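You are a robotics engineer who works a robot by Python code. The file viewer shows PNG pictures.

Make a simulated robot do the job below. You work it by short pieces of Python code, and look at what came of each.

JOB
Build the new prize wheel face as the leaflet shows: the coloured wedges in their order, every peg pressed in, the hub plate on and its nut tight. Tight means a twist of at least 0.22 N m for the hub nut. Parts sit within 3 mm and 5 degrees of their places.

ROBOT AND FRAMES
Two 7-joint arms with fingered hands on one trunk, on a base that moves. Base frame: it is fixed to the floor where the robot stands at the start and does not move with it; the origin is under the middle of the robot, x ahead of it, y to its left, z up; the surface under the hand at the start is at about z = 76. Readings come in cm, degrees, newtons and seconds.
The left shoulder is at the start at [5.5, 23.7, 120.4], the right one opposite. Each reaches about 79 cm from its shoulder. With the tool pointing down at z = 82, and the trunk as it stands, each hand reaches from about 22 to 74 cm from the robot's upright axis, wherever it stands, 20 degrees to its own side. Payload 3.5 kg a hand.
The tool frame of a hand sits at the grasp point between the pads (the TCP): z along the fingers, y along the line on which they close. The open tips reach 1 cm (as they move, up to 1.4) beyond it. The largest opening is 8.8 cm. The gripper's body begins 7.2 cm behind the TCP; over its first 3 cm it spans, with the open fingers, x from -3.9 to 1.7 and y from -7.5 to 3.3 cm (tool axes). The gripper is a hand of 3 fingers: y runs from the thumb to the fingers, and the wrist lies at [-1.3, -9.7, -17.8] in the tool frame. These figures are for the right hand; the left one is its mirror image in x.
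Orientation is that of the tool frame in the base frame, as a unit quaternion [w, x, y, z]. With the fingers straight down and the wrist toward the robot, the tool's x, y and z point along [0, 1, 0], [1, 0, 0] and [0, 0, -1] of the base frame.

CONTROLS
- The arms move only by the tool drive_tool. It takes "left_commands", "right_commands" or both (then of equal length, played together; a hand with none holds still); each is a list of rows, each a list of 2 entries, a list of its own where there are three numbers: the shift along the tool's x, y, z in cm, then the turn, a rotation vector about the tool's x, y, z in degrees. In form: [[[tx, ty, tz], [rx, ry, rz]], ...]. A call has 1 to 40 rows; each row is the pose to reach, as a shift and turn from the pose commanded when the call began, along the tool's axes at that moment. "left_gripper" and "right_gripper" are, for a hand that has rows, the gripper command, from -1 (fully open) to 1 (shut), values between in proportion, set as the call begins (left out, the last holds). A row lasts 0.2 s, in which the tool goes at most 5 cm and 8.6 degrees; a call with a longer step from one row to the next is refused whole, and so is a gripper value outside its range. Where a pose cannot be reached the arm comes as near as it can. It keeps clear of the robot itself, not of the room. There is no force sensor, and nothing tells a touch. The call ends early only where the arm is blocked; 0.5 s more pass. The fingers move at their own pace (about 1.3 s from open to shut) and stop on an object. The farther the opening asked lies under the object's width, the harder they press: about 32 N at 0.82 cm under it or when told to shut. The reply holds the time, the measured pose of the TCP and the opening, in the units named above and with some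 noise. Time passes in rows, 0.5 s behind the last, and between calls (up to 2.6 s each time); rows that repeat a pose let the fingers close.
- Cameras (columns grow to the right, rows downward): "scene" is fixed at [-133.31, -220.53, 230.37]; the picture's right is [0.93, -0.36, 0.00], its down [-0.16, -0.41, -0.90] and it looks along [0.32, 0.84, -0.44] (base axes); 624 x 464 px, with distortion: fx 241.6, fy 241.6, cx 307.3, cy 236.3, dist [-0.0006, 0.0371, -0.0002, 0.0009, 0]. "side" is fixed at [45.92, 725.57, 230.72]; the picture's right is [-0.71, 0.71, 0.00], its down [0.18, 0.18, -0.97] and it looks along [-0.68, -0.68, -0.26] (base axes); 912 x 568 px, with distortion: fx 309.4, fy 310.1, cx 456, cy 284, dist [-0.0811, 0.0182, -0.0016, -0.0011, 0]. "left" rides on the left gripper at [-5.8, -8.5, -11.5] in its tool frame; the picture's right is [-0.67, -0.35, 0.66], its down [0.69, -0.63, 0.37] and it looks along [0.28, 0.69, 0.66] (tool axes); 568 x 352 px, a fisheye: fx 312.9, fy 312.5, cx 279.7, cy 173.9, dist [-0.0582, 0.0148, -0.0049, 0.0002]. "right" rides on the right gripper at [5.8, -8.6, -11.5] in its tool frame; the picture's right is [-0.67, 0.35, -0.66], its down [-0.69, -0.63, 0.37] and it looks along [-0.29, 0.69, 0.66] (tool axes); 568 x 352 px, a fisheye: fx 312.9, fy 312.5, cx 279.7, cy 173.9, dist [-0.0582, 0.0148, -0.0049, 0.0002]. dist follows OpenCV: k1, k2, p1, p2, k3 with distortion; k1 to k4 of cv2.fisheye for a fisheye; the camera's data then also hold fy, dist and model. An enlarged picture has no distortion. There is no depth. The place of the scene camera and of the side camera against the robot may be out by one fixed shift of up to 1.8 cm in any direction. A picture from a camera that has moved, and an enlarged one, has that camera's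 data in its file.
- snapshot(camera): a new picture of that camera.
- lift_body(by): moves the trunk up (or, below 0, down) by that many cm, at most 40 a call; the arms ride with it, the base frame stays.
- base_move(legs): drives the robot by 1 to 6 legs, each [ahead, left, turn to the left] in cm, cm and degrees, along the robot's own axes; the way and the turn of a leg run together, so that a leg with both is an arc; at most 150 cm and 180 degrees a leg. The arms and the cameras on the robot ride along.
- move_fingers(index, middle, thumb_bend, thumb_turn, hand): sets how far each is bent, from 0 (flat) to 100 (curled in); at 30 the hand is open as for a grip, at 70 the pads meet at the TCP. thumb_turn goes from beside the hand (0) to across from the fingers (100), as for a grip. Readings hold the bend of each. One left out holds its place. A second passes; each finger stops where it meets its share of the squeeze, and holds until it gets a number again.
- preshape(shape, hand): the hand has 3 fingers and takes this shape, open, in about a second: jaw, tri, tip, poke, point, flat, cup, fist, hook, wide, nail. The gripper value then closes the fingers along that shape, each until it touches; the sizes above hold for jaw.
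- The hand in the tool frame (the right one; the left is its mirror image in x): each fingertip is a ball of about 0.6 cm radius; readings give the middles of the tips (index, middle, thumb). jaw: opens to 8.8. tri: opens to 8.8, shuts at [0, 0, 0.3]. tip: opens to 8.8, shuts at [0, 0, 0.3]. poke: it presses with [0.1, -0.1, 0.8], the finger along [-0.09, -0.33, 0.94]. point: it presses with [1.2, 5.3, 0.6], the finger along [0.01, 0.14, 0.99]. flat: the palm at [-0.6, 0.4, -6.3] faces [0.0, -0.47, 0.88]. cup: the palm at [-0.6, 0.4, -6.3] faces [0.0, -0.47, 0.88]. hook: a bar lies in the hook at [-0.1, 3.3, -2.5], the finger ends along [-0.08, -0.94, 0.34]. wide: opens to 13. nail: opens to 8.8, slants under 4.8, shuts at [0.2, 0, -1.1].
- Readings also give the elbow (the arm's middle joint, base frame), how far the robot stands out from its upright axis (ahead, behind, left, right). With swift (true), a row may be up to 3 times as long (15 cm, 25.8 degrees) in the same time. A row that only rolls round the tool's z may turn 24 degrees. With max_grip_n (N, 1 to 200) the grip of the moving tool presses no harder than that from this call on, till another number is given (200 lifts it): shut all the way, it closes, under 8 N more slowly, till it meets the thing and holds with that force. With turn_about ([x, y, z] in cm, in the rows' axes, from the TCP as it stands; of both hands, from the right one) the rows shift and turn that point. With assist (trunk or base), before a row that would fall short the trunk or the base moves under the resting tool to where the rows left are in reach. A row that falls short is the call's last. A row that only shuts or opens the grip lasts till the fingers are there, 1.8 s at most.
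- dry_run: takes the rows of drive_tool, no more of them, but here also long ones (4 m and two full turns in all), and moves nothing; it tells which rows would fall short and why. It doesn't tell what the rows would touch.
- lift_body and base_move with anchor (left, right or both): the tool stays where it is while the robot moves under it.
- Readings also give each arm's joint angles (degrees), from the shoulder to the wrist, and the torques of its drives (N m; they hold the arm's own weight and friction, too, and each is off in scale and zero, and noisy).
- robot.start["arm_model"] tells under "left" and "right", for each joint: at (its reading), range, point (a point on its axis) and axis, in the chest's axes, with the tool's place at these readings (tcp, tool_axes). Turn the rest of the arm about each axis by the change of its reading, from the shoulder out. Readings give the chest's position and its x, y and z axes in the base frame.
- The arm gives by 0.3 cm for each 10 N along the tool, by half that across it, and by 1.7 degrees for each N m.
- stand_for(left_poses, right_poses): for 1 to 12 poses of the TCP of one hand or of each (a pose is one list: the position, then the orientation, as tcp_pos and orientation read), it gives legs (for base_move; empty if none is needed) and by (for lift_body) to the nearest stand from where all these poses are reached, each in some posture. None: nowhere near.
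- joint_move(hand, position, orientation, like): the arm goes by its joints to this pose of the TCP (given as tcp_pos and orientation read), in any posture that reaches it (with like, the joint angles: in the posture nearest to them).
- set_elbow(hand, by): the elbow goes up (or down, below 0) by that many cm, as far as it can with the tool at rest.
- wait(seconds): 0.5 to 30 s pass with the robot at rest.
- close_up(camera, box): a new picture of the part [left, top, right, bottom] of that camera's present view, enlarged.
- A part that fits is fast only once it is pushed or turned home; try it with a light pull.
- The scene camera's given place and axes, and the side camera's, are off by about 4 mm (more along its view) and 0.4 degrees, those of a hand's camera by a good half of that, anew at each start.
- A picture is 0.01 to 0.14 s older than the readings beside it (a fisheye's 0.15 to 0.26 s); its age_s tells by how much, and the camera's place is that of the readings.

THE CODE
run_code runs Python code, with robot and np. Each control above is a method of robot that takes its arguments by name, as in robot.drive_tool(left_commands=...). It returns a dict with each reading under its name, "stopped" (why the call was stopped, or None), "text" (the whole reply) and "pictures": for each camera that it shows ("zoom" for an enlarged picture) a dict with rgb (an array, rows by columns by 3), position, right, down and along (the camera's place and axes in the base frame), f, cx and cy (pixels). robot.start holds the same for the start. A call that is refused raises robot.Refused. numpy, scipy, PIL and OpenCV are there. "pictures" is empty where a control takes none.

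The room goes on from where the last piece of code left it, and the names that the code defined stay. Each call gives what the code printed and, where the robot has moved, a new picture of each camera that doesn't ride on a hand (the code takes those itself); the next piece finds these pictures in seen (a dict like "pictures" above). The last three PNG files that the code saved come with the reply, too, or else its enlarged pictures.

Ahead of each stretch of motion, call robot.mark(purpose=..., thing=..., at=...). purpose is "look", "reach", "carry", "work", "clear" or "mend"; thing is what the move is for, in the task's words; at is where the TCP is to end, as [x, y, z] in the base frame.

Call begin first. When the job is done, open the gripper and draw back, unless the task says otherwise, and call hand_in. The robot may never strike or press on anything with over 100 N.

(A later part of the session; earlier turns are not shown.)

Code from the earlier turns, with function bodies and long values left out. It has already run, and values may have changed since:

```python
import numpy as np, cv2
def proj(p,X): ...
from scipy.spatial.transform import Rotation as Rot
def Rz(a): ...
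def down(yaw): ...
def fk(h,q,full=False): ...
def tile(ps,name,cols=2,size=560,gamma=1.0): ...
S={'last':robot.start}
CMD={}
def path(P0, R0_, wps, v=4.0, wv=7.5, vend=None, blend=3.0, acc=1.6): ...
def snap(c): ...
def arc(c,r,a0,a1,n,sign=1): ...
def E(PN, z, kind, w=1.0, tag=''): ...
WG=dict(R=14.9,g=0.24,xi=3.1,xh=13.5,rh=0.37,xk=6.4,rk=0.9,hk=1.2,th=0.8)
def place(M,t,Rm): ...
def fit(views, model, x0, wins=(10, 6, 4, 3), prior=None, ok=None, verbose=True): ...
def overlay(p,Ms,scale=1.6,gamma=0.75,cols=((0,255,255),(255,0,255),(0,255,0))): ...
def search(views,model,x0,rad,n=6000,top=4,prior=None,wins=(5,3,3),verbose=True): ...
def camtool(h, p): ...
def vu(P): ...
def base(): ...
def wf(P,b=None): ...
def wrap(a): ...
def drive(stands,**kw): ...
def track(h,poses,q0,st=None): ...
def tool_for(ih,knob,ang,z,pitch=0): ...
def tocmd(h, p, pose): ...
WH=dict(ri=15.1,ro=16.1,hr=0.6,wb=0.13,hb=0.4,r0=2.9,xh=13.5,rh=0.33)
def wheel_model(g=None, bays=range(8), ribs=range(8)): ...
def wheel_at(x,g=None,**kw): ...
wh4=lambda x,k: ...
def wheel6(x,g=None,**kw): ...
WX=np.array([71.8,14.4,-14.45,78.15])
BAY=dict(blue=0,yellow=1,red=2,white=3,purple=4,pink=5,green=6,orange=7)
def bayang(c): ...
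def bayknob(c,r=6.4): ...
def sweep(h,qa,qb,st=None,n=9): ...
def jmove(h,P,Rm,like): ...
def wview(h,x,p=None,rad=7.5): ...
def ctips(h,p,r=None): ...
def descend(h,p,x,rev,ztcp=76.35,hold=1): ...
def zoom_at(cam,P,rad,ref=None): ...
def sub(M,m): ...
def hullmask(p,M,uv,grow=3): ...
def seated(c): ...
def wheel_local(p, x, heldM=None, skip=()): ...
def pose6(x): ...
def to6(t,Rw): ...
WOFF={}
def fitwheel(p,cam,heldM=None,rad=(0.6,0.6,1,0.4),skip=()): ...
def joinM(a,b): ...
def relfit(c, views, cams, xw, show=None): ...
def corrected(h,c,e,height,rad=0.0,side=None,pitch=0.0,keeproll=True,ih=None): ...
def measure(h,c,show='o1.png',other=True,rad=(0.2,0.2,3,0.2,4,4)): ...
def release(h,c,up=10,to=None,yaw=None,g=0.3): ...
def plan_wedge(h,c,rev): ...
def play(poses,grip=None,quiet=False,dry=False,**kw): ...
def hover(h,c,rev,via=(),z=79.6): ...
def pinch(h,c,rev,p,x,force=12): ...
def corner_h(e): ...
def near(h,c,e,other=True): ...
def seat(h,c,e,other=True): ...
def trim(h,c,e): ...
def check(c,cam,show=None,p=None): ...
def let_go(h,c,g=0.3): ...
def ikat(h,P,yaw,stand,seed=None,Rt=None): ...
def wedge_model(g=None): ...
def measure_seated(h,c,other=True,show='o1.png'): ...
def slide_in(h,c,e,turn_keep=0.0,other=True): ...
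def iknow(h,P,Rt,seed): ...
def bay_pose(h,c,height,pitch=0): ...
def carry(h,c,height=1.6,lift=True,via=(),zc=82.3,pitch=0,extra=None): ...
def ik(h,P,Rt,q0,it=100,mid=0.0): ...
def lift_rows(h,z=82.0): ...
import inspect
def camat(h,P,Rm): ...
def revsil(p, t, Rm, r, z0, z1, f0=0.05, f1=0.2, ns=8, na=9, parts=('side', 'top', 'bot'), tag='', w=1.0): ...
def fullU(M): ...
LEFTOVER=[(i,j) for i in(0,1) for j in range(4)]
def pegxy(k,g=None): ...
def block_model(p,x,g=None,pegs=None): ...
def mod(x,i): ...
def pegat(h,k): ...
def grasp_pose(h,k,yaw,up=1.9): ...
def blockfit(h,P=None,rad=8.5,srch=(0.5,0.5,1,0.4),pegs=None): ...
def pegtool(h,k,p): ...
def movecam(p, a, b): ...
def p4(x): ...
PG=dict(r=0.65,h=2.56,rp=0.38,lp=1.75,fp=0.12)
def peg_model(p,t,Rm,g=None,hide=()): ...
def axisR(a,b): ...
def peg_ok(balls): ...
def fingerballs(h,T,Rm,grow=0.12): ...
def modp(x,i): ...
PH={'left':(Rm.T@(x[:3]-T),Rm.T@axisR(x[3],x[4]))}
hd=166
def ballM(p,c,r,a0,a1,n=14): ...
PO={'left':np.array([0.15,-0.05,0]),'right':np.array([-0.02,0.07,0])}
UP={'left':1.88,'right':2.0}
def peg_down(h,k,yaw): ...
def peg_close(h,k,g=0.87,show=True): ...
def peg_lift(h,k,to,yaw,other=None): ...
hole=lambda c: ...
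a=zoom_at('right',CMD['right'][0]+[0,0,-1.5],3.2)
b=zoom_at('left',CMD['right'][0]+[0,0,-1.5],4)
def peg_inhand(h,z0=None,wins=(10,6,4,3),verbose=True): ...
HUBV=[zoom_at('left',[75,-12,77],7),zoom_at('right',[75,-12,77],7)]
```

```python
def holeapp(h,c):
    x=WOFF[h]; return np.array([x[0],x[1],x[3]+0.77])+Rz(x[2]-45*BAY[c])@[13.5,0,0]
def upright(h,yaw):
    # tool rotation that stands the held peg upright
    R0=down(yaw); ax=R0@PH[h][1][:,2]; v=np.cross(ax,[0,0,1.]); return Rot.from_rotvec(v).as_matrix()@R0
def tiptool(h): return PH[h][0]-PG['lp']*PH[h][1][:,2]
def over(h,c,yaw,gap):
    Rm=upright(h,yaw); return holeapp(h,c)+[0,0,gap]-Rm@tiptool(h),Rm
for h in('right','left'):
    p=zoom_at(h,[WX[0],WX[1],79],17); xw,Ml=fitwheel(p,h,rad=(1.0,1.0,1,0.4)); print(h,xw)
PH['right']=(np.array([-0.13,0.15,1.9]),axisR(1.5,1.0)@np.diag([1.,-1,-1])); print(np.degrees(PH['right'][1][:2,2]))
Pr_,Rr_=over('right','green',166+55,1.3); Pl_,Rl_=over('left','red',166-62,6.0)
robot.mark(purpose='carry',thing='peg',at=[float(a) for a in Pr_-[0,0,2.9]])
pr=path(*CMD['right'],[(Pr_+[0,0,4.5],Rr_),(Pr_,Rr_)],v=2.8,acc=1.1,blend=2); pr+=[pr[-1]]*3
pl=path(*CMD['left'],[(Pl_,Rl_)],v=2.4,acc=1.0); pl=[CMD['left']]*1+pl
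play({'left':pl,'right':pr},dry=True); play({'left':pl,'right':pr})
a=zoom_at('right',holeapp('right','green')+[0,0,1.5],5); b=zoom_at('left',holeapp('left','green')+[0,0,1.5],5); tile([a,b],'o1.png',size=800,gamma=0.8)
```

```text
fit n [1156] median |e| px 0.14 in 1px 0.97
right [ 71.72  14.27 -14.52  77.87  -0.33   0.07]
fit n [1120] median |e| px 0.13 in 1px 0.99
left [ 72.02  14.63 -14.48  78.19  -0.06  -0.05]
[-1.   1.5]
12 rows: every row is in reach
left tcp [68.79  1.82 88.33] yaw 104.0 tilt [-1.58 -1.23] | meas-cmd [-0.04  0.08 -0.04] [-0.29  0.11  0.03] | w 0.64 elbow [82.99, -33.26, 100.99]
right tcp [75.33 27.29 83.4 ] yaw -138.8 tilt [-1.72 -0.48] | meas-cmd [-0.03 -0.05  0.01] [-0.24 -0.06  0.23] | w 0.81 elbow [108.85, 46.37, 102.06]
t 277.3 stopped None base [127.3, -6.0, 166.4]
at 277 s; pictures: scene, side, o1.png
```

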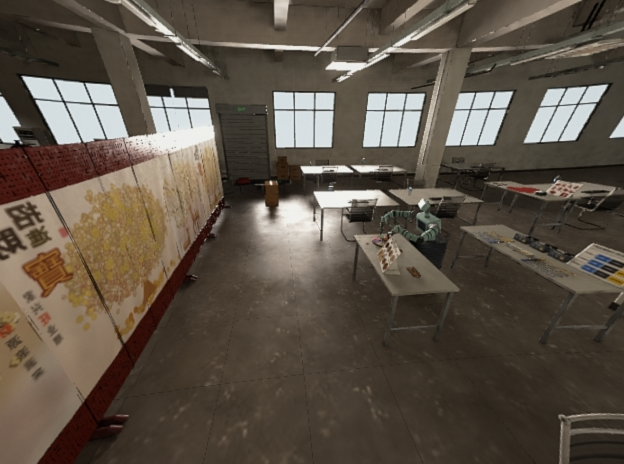

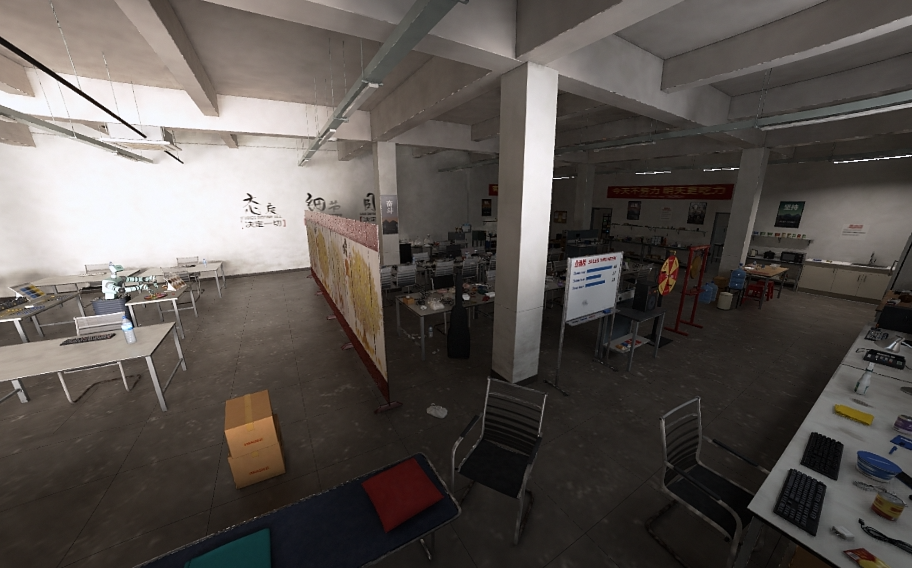

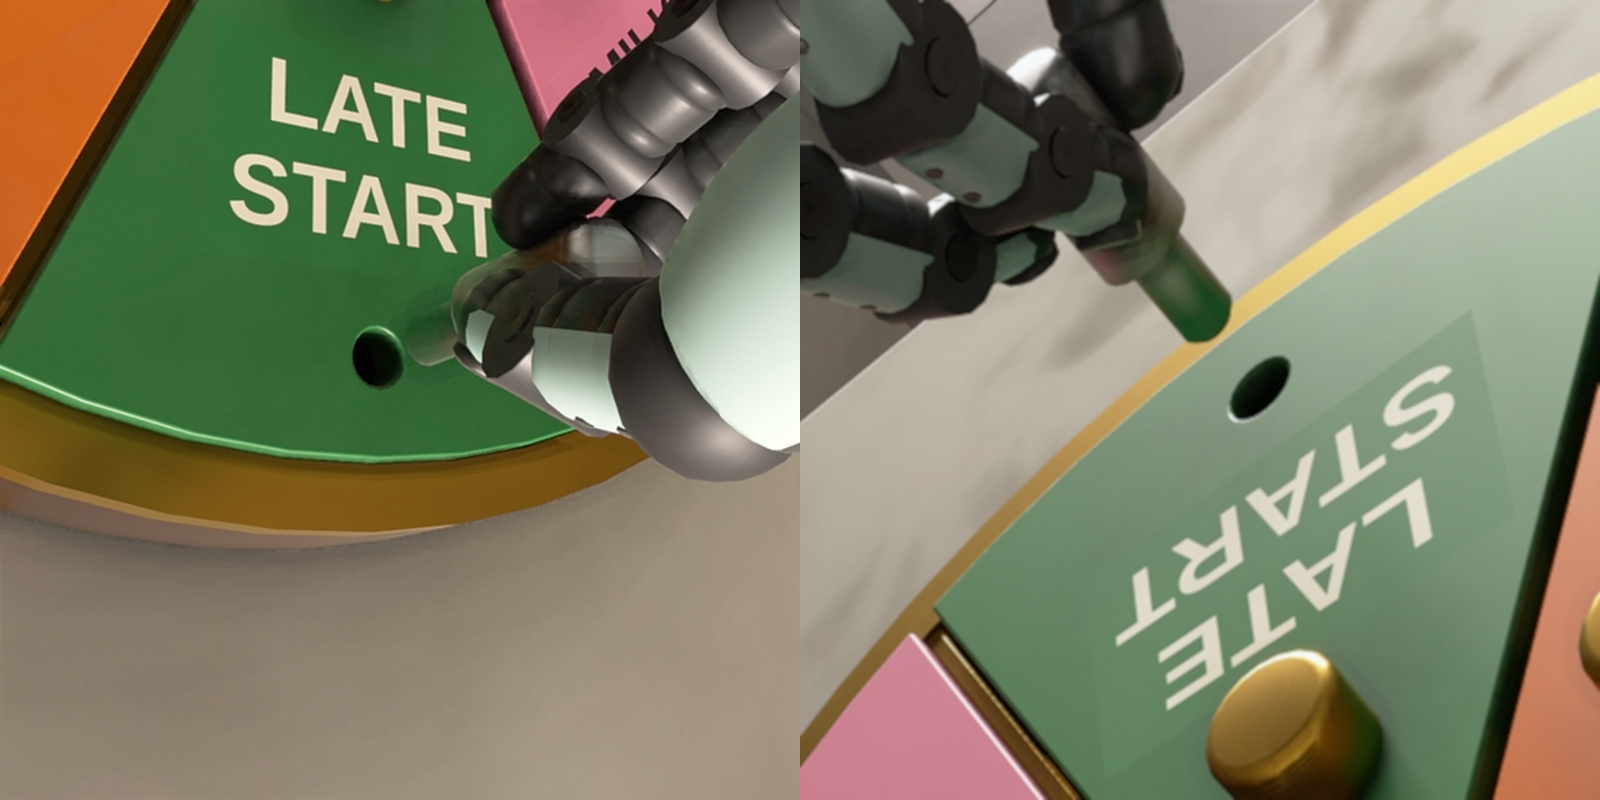

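```python
def peg_ok(balls):
    def ok(p,M):
        uv=proj(p,M['P']); keep=np.ones(len(uv),bool); o=np.asarray(p['position']); V=M['P']-o; L=np.linalg.norm(V,axis=1); V=V/L[:,None]
        mg=np.where(M['tag']=='bodytop',-0.3,0.9); mg=np.where(M['tag']=='hole',0,mg)
        for c,r in balls:
            s=V@(c-o); d=np.linalg.norm(o+V*s[:,None]-c,axis=1); keep&=~((d<r)&(s<L+mg))
        bd=np.char.startswith(M['tag'],'body')
        if bd.any():
            hl=cv2.convexHull(uv[bd].astype(np.float32)); ins=np.array([cv2.pointPolygonTest(hl,(float(a),float(b)),True)>-4 for a,b in uv]); keep&=~(ins&np.char.startswith(M['tag'],'pin'))
        return keep&(~np.char.startswith(M['tag'],'pin')|(M['P'][:,2]>p.get('floor',-1e9)))
    return ok
FOFF={'left':np.zeros(3),'right':np.array([0.14,0.12,0.12])}
def holeM(d): return fullU(place(E(arc((0,0),0.425,0,360,28,-1),0,'top',1,'hole'),np.array([d[0],d[1],0]),np.eye(3)))
HREG={}; OTHER={'left':'right','right':'left'}
def wheelreg(cam,c):
    ctr=0.45*holeapp(cam,c)+0.55*np.array([WOFF[cam][0],WOFF[cam][1],79]); near=np.linalg.norm(CMD[cam][0]-holeapp(cam,c))<12
    p=zoom_at(cam,0.5*(ctr+holeapp(cam,c)) if near else ctr,11 if near else 14); xw,Ml=fitwheel(p,cam,rad=(0.7,0.7,1,0.4))
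    t,Rw=pose6(xw); return t+Rw@(Rz(-45*BAY[c])@[13.5,0,0.77]),Rw@Rz(-xw[2])
def pegmeasure(h,c,usehole=True,other=True,show='o1.png',wins=(9,6,4,3),zsig=0.15):
    cams=[h]+([OTHER[h]] if other else []); V=[]
    for cam in cams:
        reg=wheelreg(cam,c); q=zoom_at(cam,reg[0]+[0,0,1.3],3.6 if cam==h else 3.2); v=movecam(q,reg,(np.zeros(3),np.eye(3))); v['floor']=0.05; V.append(v)
    T,Rm=camtool(h,V[0]); bl=fingerballs(h,T+Rm@FOFF[h],Rm); f0,A0=PH[h]
    pegb=[(T+Rm@(f0-s*A0[:,2]),0.43) for s in np.arange(0,PG['lp']-0.1,0.2)]+[(T+Rm@(f0+s*A0[:,2]),0.7) for s in np.arange(0.3,2.4,0.4)]
    for cam,v in zip(cams,V):
        if usehole:
            d=fit([v],lambda x,i:holeM(x),[0,0],wins=(8,5,3),ok=peg_ok(bl+pegb),prior=lambda x:x/0.3,verbose=False); HREG[cam,c]=d; print('  wedge hole off',cam,d)
        v['position']=v['position']-np.r_[HREG.get((cam,c),np.zeros(2)),0]
    T,Rm=camtool(h,V[0]); bl=fingerballs(h,T+Rm@FOFF[h],Rm); ok=peg_ok(bl)
    m=lambda x,i:peg_model(V[i],T+Rm@x[:3],Rm@axisR(x[3],x[4])@A0)
    x=fit(V,m,np.r_[f0,0,0],wins=wins,ok=ok,prior=lambda x:np.r_[(x[:2]-f0[:2])/0.15,(x[2]-f0[2])/(zsig if other else 0.02),x[3:5]/4])
    A=axisR(x[3],x[4])@A0; PH[h]=(x[:3],A); tip=T+Rm@tiptool(h); foot=T+Rm@x[:3]; ax=Rm@A[:,2]
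    print(h,c,'tip',tip,'foot',foot,'lean',np.degrees(ax[:2]),'| in hand',x[:3],np.degrees(A[:2,2]))
    if show: tile([overlay(v,[sub(m(x,i),ok(v,m(x,i))),holeM([0,0])]) for i,v in enumerate(V)],show,size=800)
    return dict(tip=tip,foot=foot,ax=ax,V=V)
pm=pegmeasure('right','green')
```

```text
fit n [956] median |e| px 0.21 in 1px 0.98
fit n [976] median |e| px 0.16 in 1px 0.99
  wedge hole off right [ 0.06 -0.04]
  wedge hole off left [ 0.04 -0.03]
fit n [36, 46] median |e| px 0.47 in 1px 0.88
right green tip [0.05 0.01 1.21] foot [ 0.01 -0.01  2.77] lean [-1.65 -0.87] | in hand [-0.16  0.09  1.9 ] [-1.45  3.42]
at 277 s; pictures: o1.png
```

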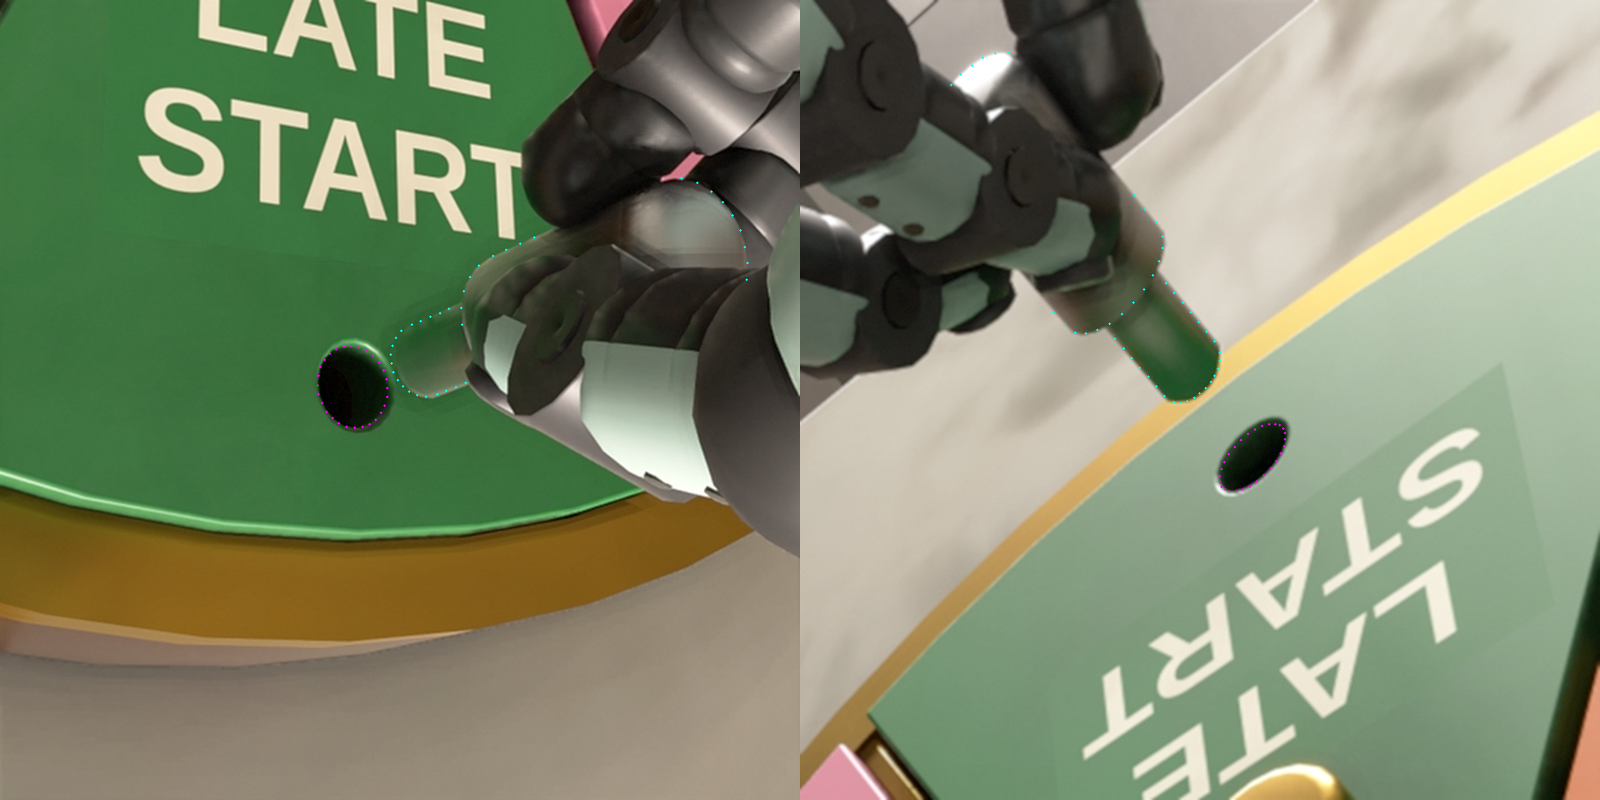

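```python
def pegcmd(h,pm,base_,tipto,lean=0.75):
    # command that takes the measured tip to tipto (hole frame), with the lean taken out
    P,Rm=base_; D=Rot.from_rotvec(lean*np.cross(pm['ax'],[0,0,1.])).as_matrix(); arm=Rm@tiptool(h)
    return P+arm+(np.asarray(tipto,float)-pm['tip'])-D@arm,D@Rm
h,c='right','green'; B0=CMD[h]; off=0.5*(HREG['right',c]+HREG['left',c])
a_=pegcmd(h,pm,B0,np.r_[-0.3*off,0.45]); b_=pegcmd(h,pm,B0,np.r_[-0.4*off,-0.6])
ps=path(*B0,[a_],v=0.5,vend=0.35)+[a_]+path(*a_,[b_],v=0.35,vend=0.3); ps+=[ps[-1]]*2
play({h:ps}); pm=pegmeasure(h,c,usehole=False)
```

```text
right tcp [75.57 27.4  81.64] yaw -138.9 tilt [-2.68 -0.92] | meas-cmd [0.21 0.02 0.07] [-0.04 -0.34  0.09] | w 0.64 elbow [109.46, 46.08, 101.05]
t 279.5 stopped None base [127.3, -6.0, 166.4]
fit n [972] median |e| px 0.18 in 1px 0.98
fit n [985] median |e| px 0.16 in 1px 0.99
fit n [18, 30] median |e| px 0.50 in 1px 0.75
right green tip [-0.05  0.06 -0.48] foot [-0.07  0.08  1.08] lean [-0.71  0.69] | in hand [-0.17  0.18  2.  ] [-2.18  2.82]
at 279 s; pictures: scene, side, o1.png
```

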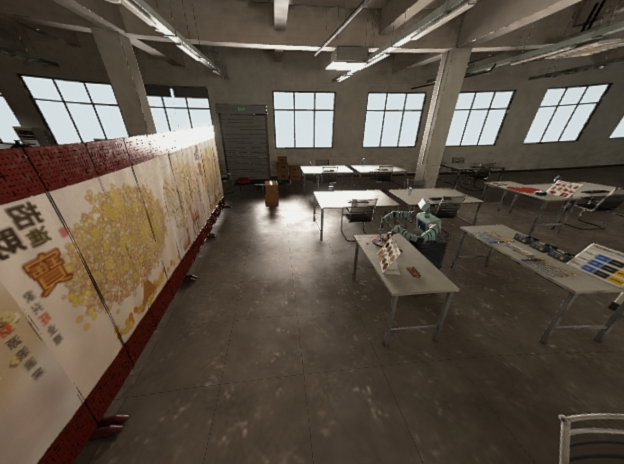

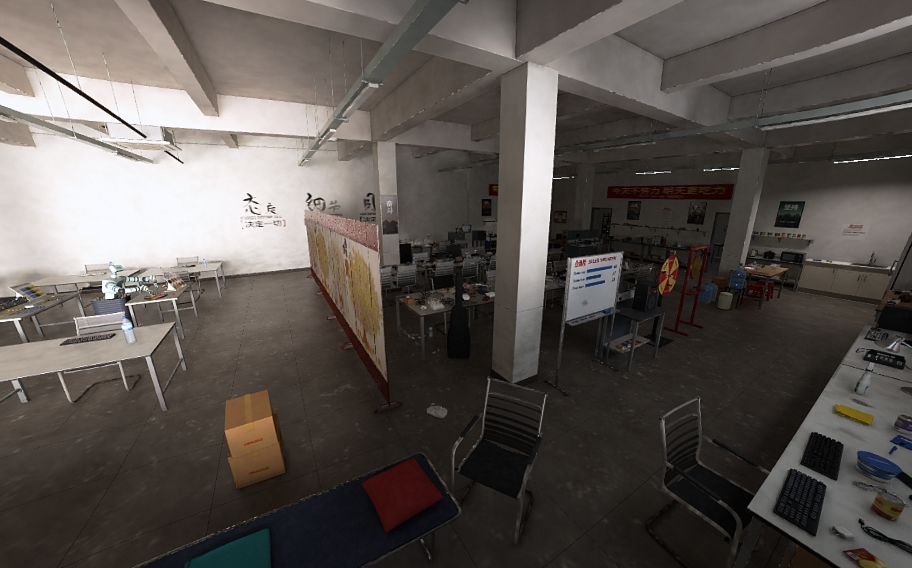

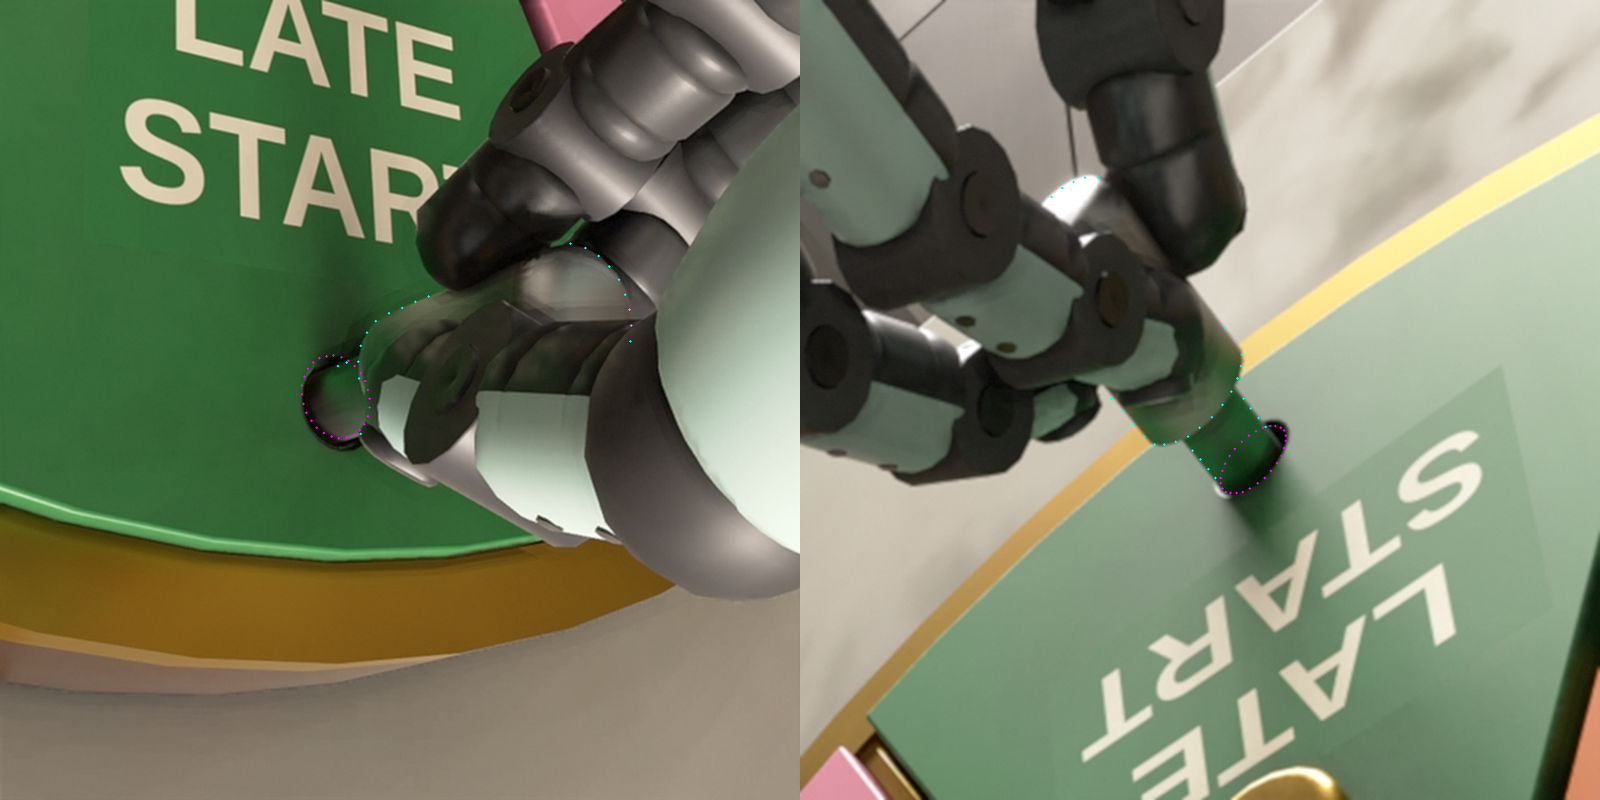

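```python
B0=CMD[h]; tq0=np.array(S['last'][[k for k in S['last'] if k.startswith(h) and 'torque' in k][0]]); TQ=[k for k in S['last'] if k.startswith(h) and 'torque' in k][0][len(h):]
b_=(B0[0]+[0,-0.02,-(1.05+0.45)],B0[1])
robot.mark(purpose='work',thing='peg',at=[float(a) for a in b_[0]])
ps=path(*B0,[b_],v=0.3,vend=0.3); ps+=[ps[-1]]*2
play({h:ps}); print(np.array(S['last'][h+TQ])-tq0,S['last'][h+'_fingertips'])
PH[h]=(PH[h][0]-[0,0,0.1],PH[h][1])
pm=pegmeasure(h,c,usehole=False,wins=(14,9,6,4,3),zsig=0.4)
```

```text
right tcp [75.33 27.36 80.36] yaw -138.8 tilt [-2.84 -0.98] | meas-cmd [-0.03 -0.    0.29] [-0.09 -0.18  0.19] | w 0.82 elbow [109.57, 45.67, 100.05]
t 281.6 stopped None base [127.3, -6.0, 166.4]
[-3.   -0.4  -2.19 -0.15 -0.11 -0.46  0.  ] [[0.41, 0.72, 0.27], [-0.9, 0.89, 0.34], [0.01, -0.96, 0.19]]
fit n [915] median |e| px 0.21 in 1px 0.97
fit n [976] median |e| px 0.17 in 1px 0.99
fit n [8, 7] median |e| px 0.63 in 1px 0.60
right green tip [-0.33 -0.12 -1.75] foot [-0.38 -0.08 -0.2 ] lean [-1.96  1.19] | in hand [-0.3   0.28  1.9 ] [-3.48  3.59]
at 282 s; pictures: scene, side, o1.png
```

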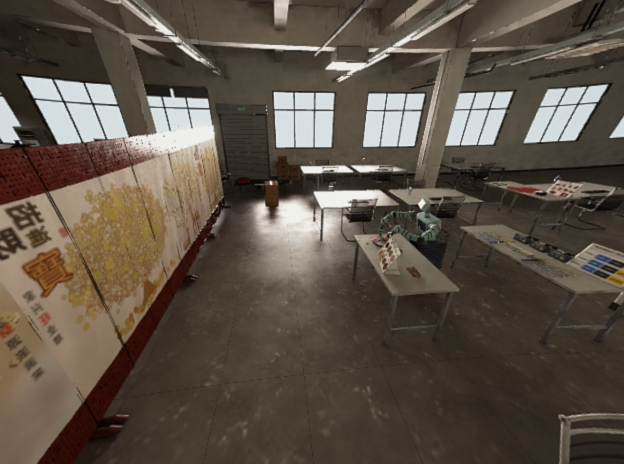

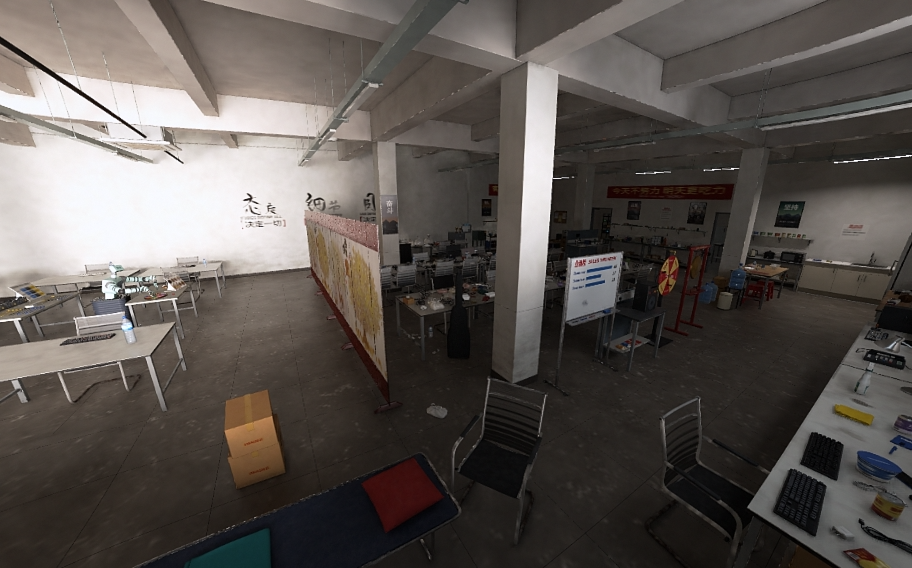

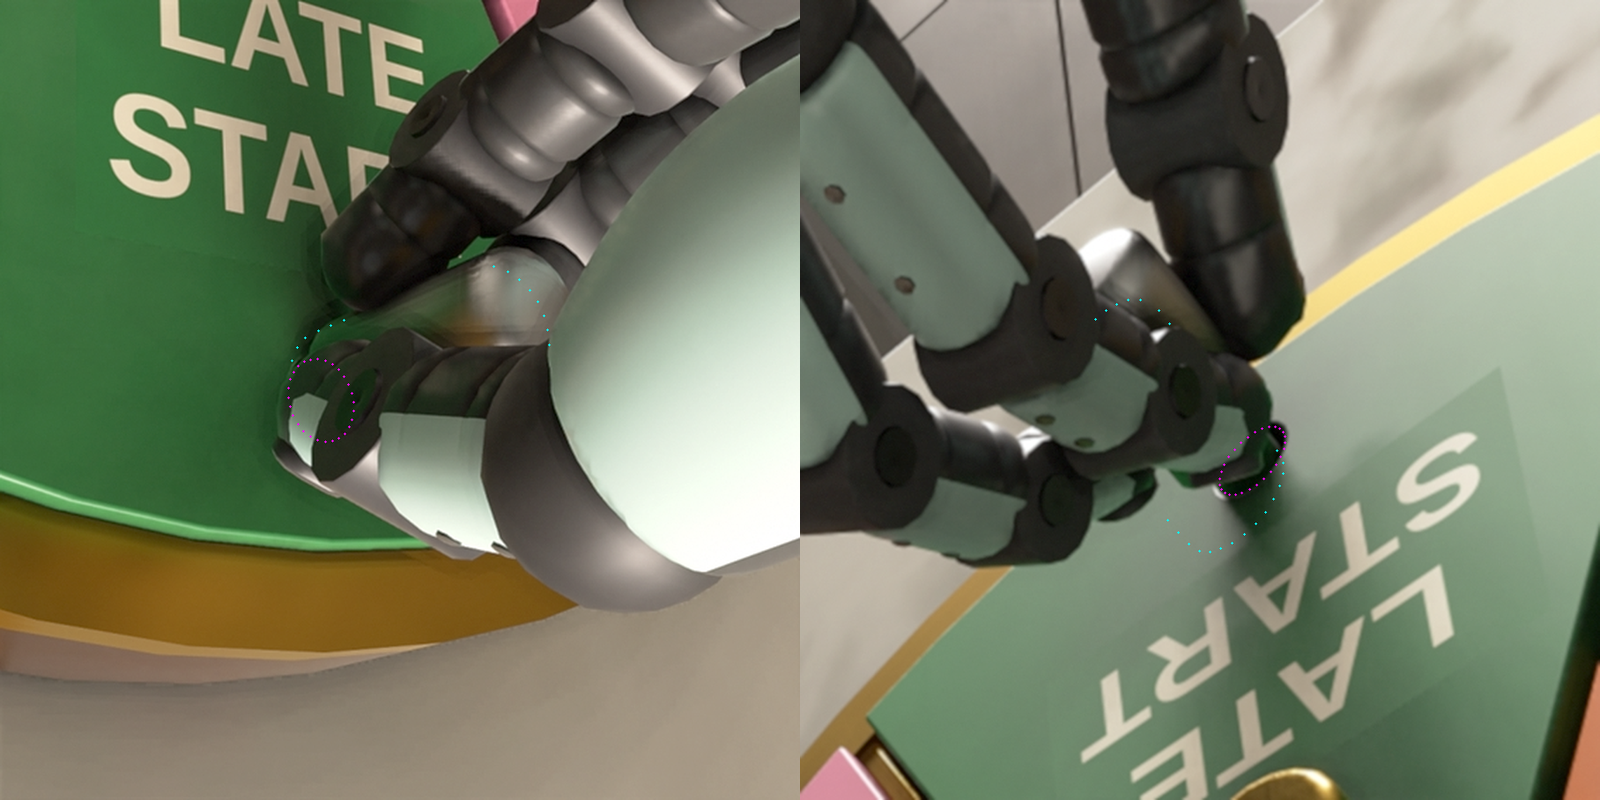

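```python
PH[h]=(np.array([-0.17,0.18,1.22]),axisR(3,2)@np.diag([1.,-1,-1]))
pm=pegmeasure(h,c,usehole=False,wins=(9,6,4,3),zsig=0.3)
print(camtool(h,pm['V'][0])[0])
```

```text
fit n [919] median |e| px 0.19 in 1px 0.97
fit n [972] median |e| px 0.16 in 1px 0.99
fit n [8, 10] median |e| px 0.26 in 1px 0.89
right green tip [-0.05 -0.1  -1.06] foot [-0.08 -0.06  0.5 ] lean [-1.16  1.19] | in hand [-0.13  0.08  1.2 ] [-2.97  3.  ]
[ 0.13 -0.09  1.69]
at 282 s; pictures: o1.png
```

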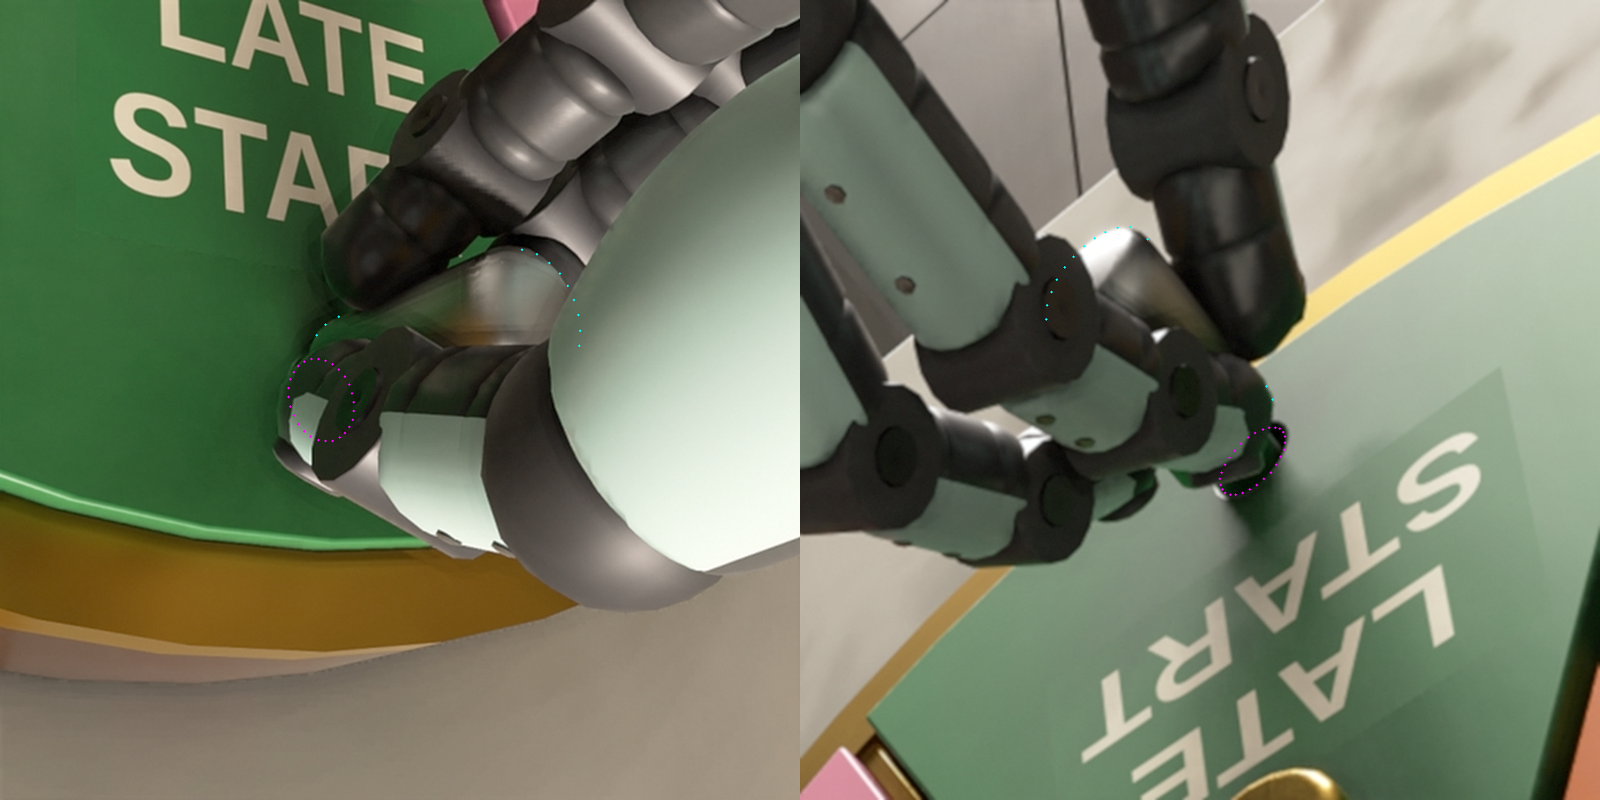

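```python
B0=CMD[h]; up_=(B0[0]+[0,0,0.98],B0[1])
robot.mark(purpose='work',thing='peg',at=[float(a) for a in up_[0]])
play({h:[(B0[0]+[0,0,0.25],B0[1])]+path(B0[0]+[0,0,0.25],B0[1],[up_],v=0.4)},{h:0.62},quiet=True)
tq0=np.array(S['last'][h+TQ])
play({h:[CMD[h]]*2},{h:0.96},max_grip_n=32); print(np.array(S['last'][h+TQ])-tq0,S['last'][h+'_fingertips'])
PH[h]=(np.array([-0.13,0.12,1.9]),PH[h][1])
pm=pegmeasure(h,c,usehole=False,wins=(9,6,4,3),zsig=0.3); print(camtool(h,pm['V'][0])[0])
```

```text
right tcp [75.31 27.4  81.04] yaw -138.8 tilt [-2.78 -1.13] | meas-cmd [-0.05  0.04 -0.01] [-0.24 -0.24  0.19] | w 0.74 elbow [109.08, 46.13, 100.74]
t 284.0 stopped None base [127.3, -6.0, 166.4]
[ 0.57  1.16  0.64  0.42 -0.01  0.16 -0.01] [[0.71, 0.14, 0.08], [-0.86, 1.12, 0.28], [0.28, -0.4, -0.01]]
fit n [945] median |e| px 0.17 in 1px 0.98
fit n [986] median |e| px 0.18 in 1px 0.99
fit n [7, 9] median |e| px 0.54 in 1px 0.62
right green tip [-0.23 -0.13 -1.11] foot [-0.16 -0.08  0.45] lean [2.51 1.67] | in hand [-0.17  0.14  1.86] [-0.73 -0.15]
[ 0.15 -0.08  2.29]
at 284 s; pictures: scene, side, o1.png
```

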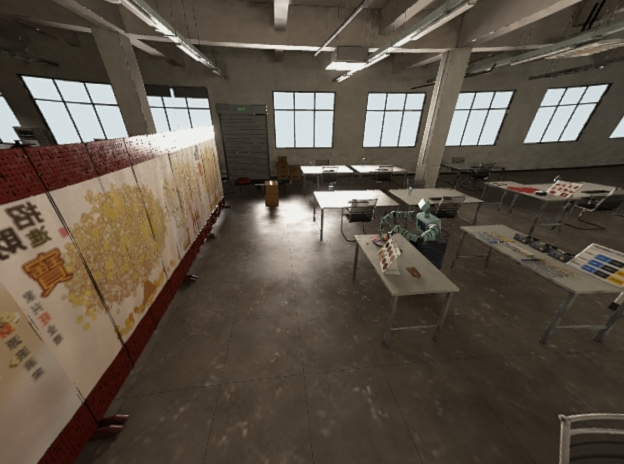

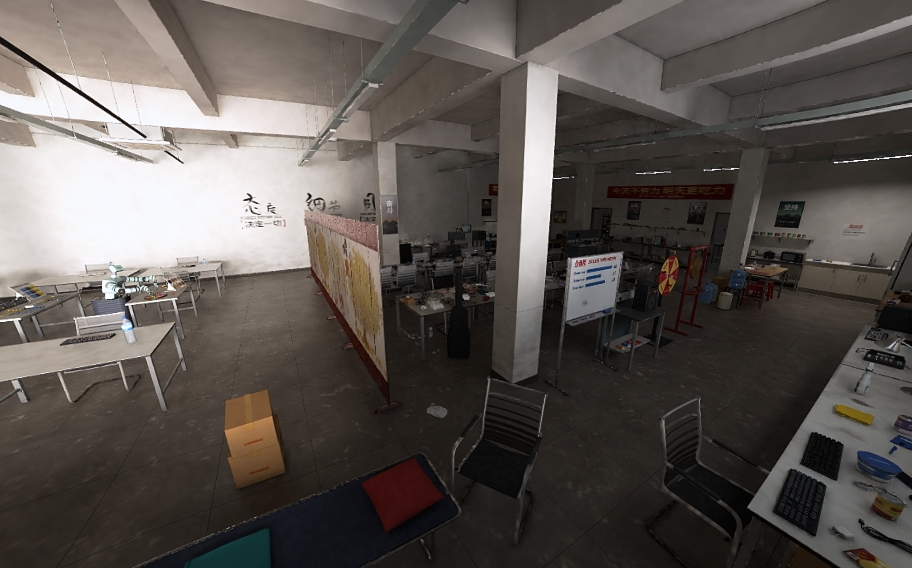

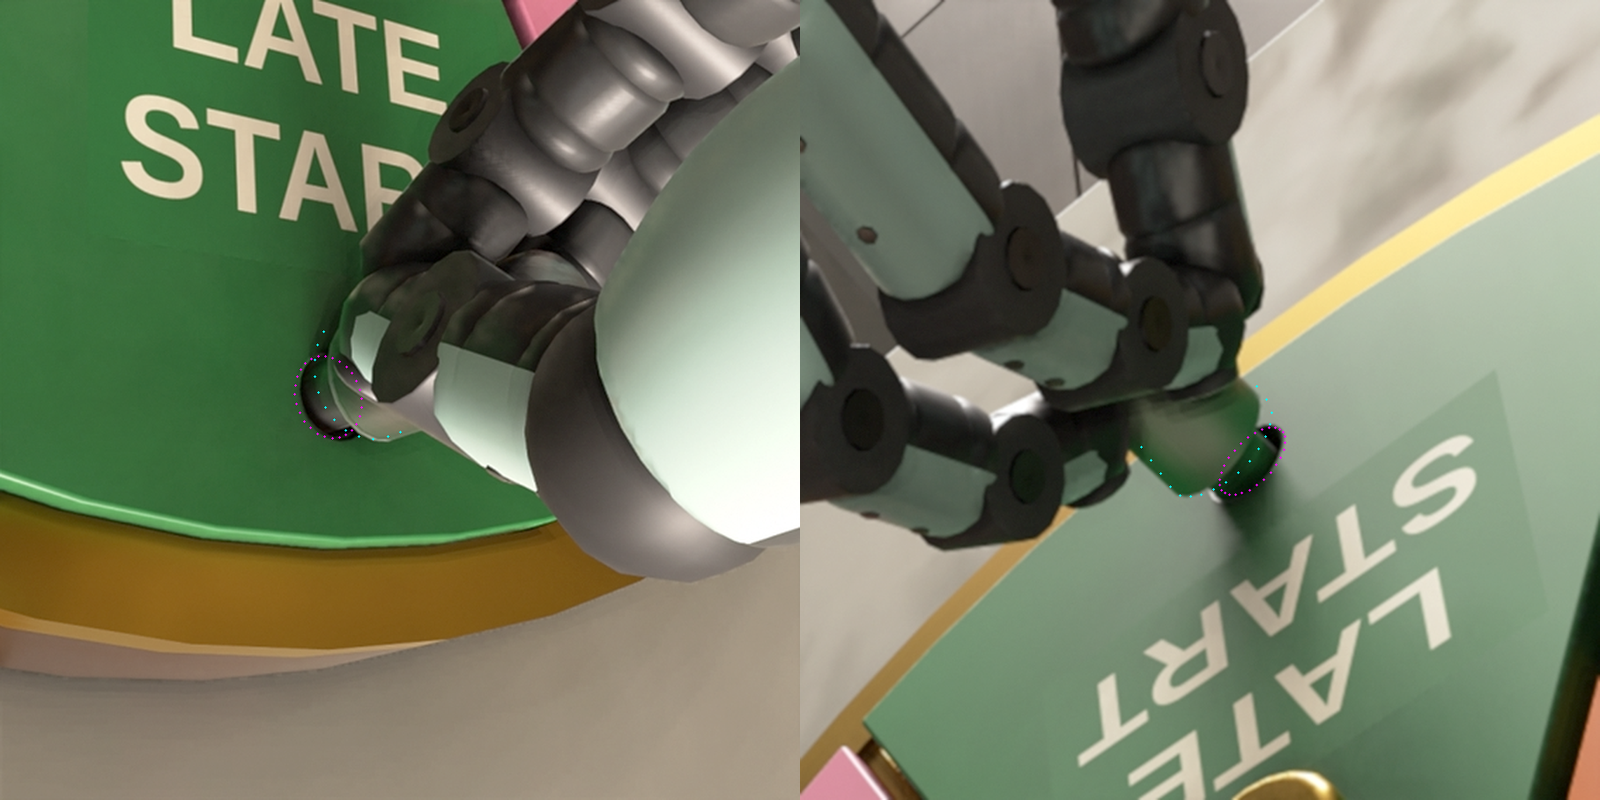

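```python
B0=CMD[h]; Rv=down(166+55); top=B0[0]+[-0.15,0.08,2.45]
robot.mark(purpose='mend',thing='peg',at=[float(a) for a in top])
play({h:[B0,B0]+path(*B0,[(top,Rv)],v=0.9,wv=1.5)},{h:0.55},quiet=True)
play({h:[CMD[h]]*2},{h:1.0}); print(S['last'][h+'_fingertips'])
def standing(h,c,cams=None,x0=(0,0,0.4),show='o1.png',hand=True,wins=(12,8,5,3),rad=3.4):
    # a peg standing in its hole: (lean x, lean y, shoulder height); it turns about a point 0.8 under the top of the hole
    cams=cams or [h,OTHER[h]]; V=[]
    for cam in cams:
        reg=wheelreg(cam,c); q=zoom_at(cam,reg[0]+[0,0,1.6],rad); v=movecam(q,reg,(np.zeros(3),np.eye(3))); v['floor']=0.05; V.append(v)
    T,Rm=camtool(cams[0],V[0]); bl=fingerballs(cams[0],T+Rm@FOFF[cams[0]],Rm) if hand else []; ok=peg_ok(bl)
    def m(x,i): A=axisR(-x[1],x[0]); return peg_model(V[i],np.array([x[3],x[4],-0.8])+A@[0,0,0.8+x[2]],A)
    x=search(V,m,np.r_[x0,0,0],[3,3,0.5,0.03,0.03],n=1500,prior=lambda x:np.r_[x[:2]/5,x[3:]/0.03],verbose=False,wins=(4,3))
    x=fit(V,m,x,wins=(4,3),ok=ok,prior=lambda x:np.r_[x[:2]/5,x[3:]/0.03])
    A=axisR(-x[1],x[0]); top=np.array([x[3],x[4],-0.8])+A@[0,0,0.8+x[2]+PG['h']]
    print(c,'lean',x[:2],'shoulder',round(x[2],3),'top',top,'| tool',T,'top in tool',Rm.T@(top-T))
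    if show: tile([overlay(v,[sub(m(x,i),ok(v,m(x,i)))]) for i,v in enumerate(V)],show,size=700)
    return dict(x=x,top=top,T=T,Rm=Rm,V=V)
st=standing(h,c)
```

```text
right tcp [75.18 27.44 83.57] yaw -138.9 tilt [ 0.1  -0.05] | meas-cmd [-0.03 -0.    0.07] [-0.05 -0.1   0.07] | w 0.0 elbow [108.65, 46.05, 102.11]
t 287.9 stopped None base [127.3, -6.0, 166.4]
[[0.47, -0.23, 0.25], [-0.91, 0.13, 0.18], [-0.14, 0.21, 0.03]]
fit n [1003] median |e| px 0.18 in 1px 0.98
fit n [975] median |e| px 0.17 in 1px 0.99
fit n [35, 44] median |e| px 0.36 in 1px 0.94
green lean [-2.02  0.07] shoulder 0.522 top [-0.14 -0.04  3.08] | tool [ 0.13 -0.03  4.85] top in tool [-0.17  0.2   1.77]
at 288 s; pictures: scene, side, o1.png
```

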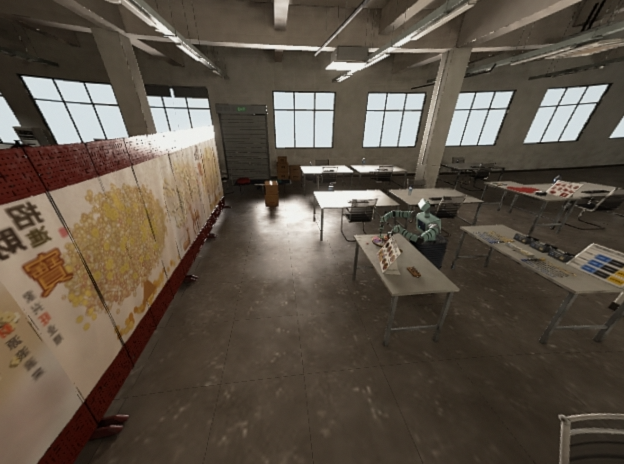

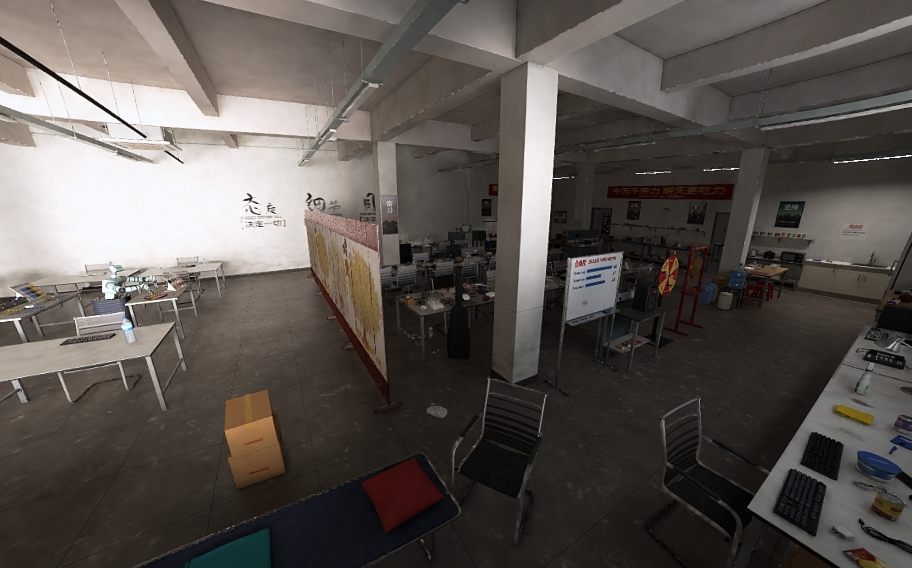

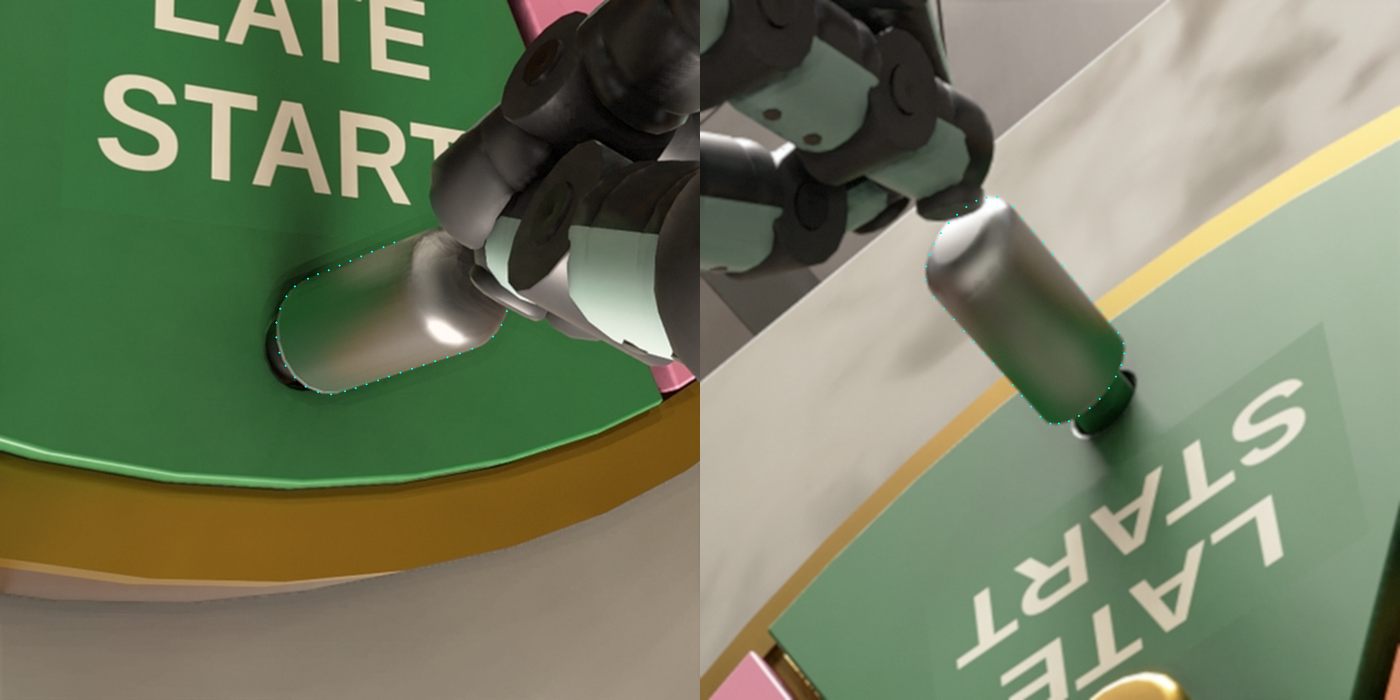

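```python
PRESS={'right':np.array([0.33,0.10,0]),'left':np.array([-0.2,-0.02,0])}
def force_est(h,tq0):
    # outside force on the tool (base frame) from the change of the drive torques
    st_=S['last']; Rc=np.array(st_['chest axes']).T; P,Rm,pts,ax=fk(h,np.array(st_[h+'_joint angles'],float),True)
    J=np.array([np.cross(ax[i],(P-pts[i])/100) for i in range(7)]); d=np.array(st_[h+TQ])-tq0
    return Rc@np.linalg.lstsq(J,-d,rcond=None)[0]
B0=CMD[h]; T,Rm=st['T'],st['Rm']; want=-Rm@PRESS[h]; d=want-T; d[2]=0
a_=(B0[0]+d+[0,0,4.35-T[2]],B0[1]); b_=(B0[0]+d+[0,0,2.85-T[2]],B0[1]); print(d)
robot.mark(purpose='work',thing='peg',at=[float(a) for a in b_[0]])
tq0=np.array(S['last'][h+TQ])
ps=path(*B0,[a_],v=0.5,vend=0.35)+path(*a_,[b_],v=0.3,vend=0.3); ps+=[ps[-1]]*2
play({h:ps}); print(force_est(h,tq0),S['last'][h+'_fingertips'])
st=standing(h,c,x0=(0,0,0.25))
```

```text
[-0.27  0.34  0.  ]
right tcp [74.78 27.74 82.28] yaw -138.9 tilt [-0.1   0.05] | meas-cmd [-0.16 -0.05  0.77] [0.05 0.1  0.07] | w 0.0 elbow [108.26, 45.35, 101.36]
t 290.2 stopped None base [127.3, -6.0, 166.4]
[ 2.45  0.9  16.73] [[0.47, -0.23, 0.25], [-0.93, 0.1, 0.3], [-0.17, 0.15, 0.11]]
fit n [1023] median |e| px 0.18 in 1px 0.97
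fit n [968] median |e| px 0.17 in 1px 0.99
fit n [33, 36] median |e| px 0.53 in 1px 0.67
green lean [-1.22 -0.5 ] shoulder -0.044 top [-0.08 -0.09  2.52] | tool [-0.27  0.31  3.56] top in tool [0.43 0.12 1.04]
at 290 s; pictures: scene, side, o1.png
```

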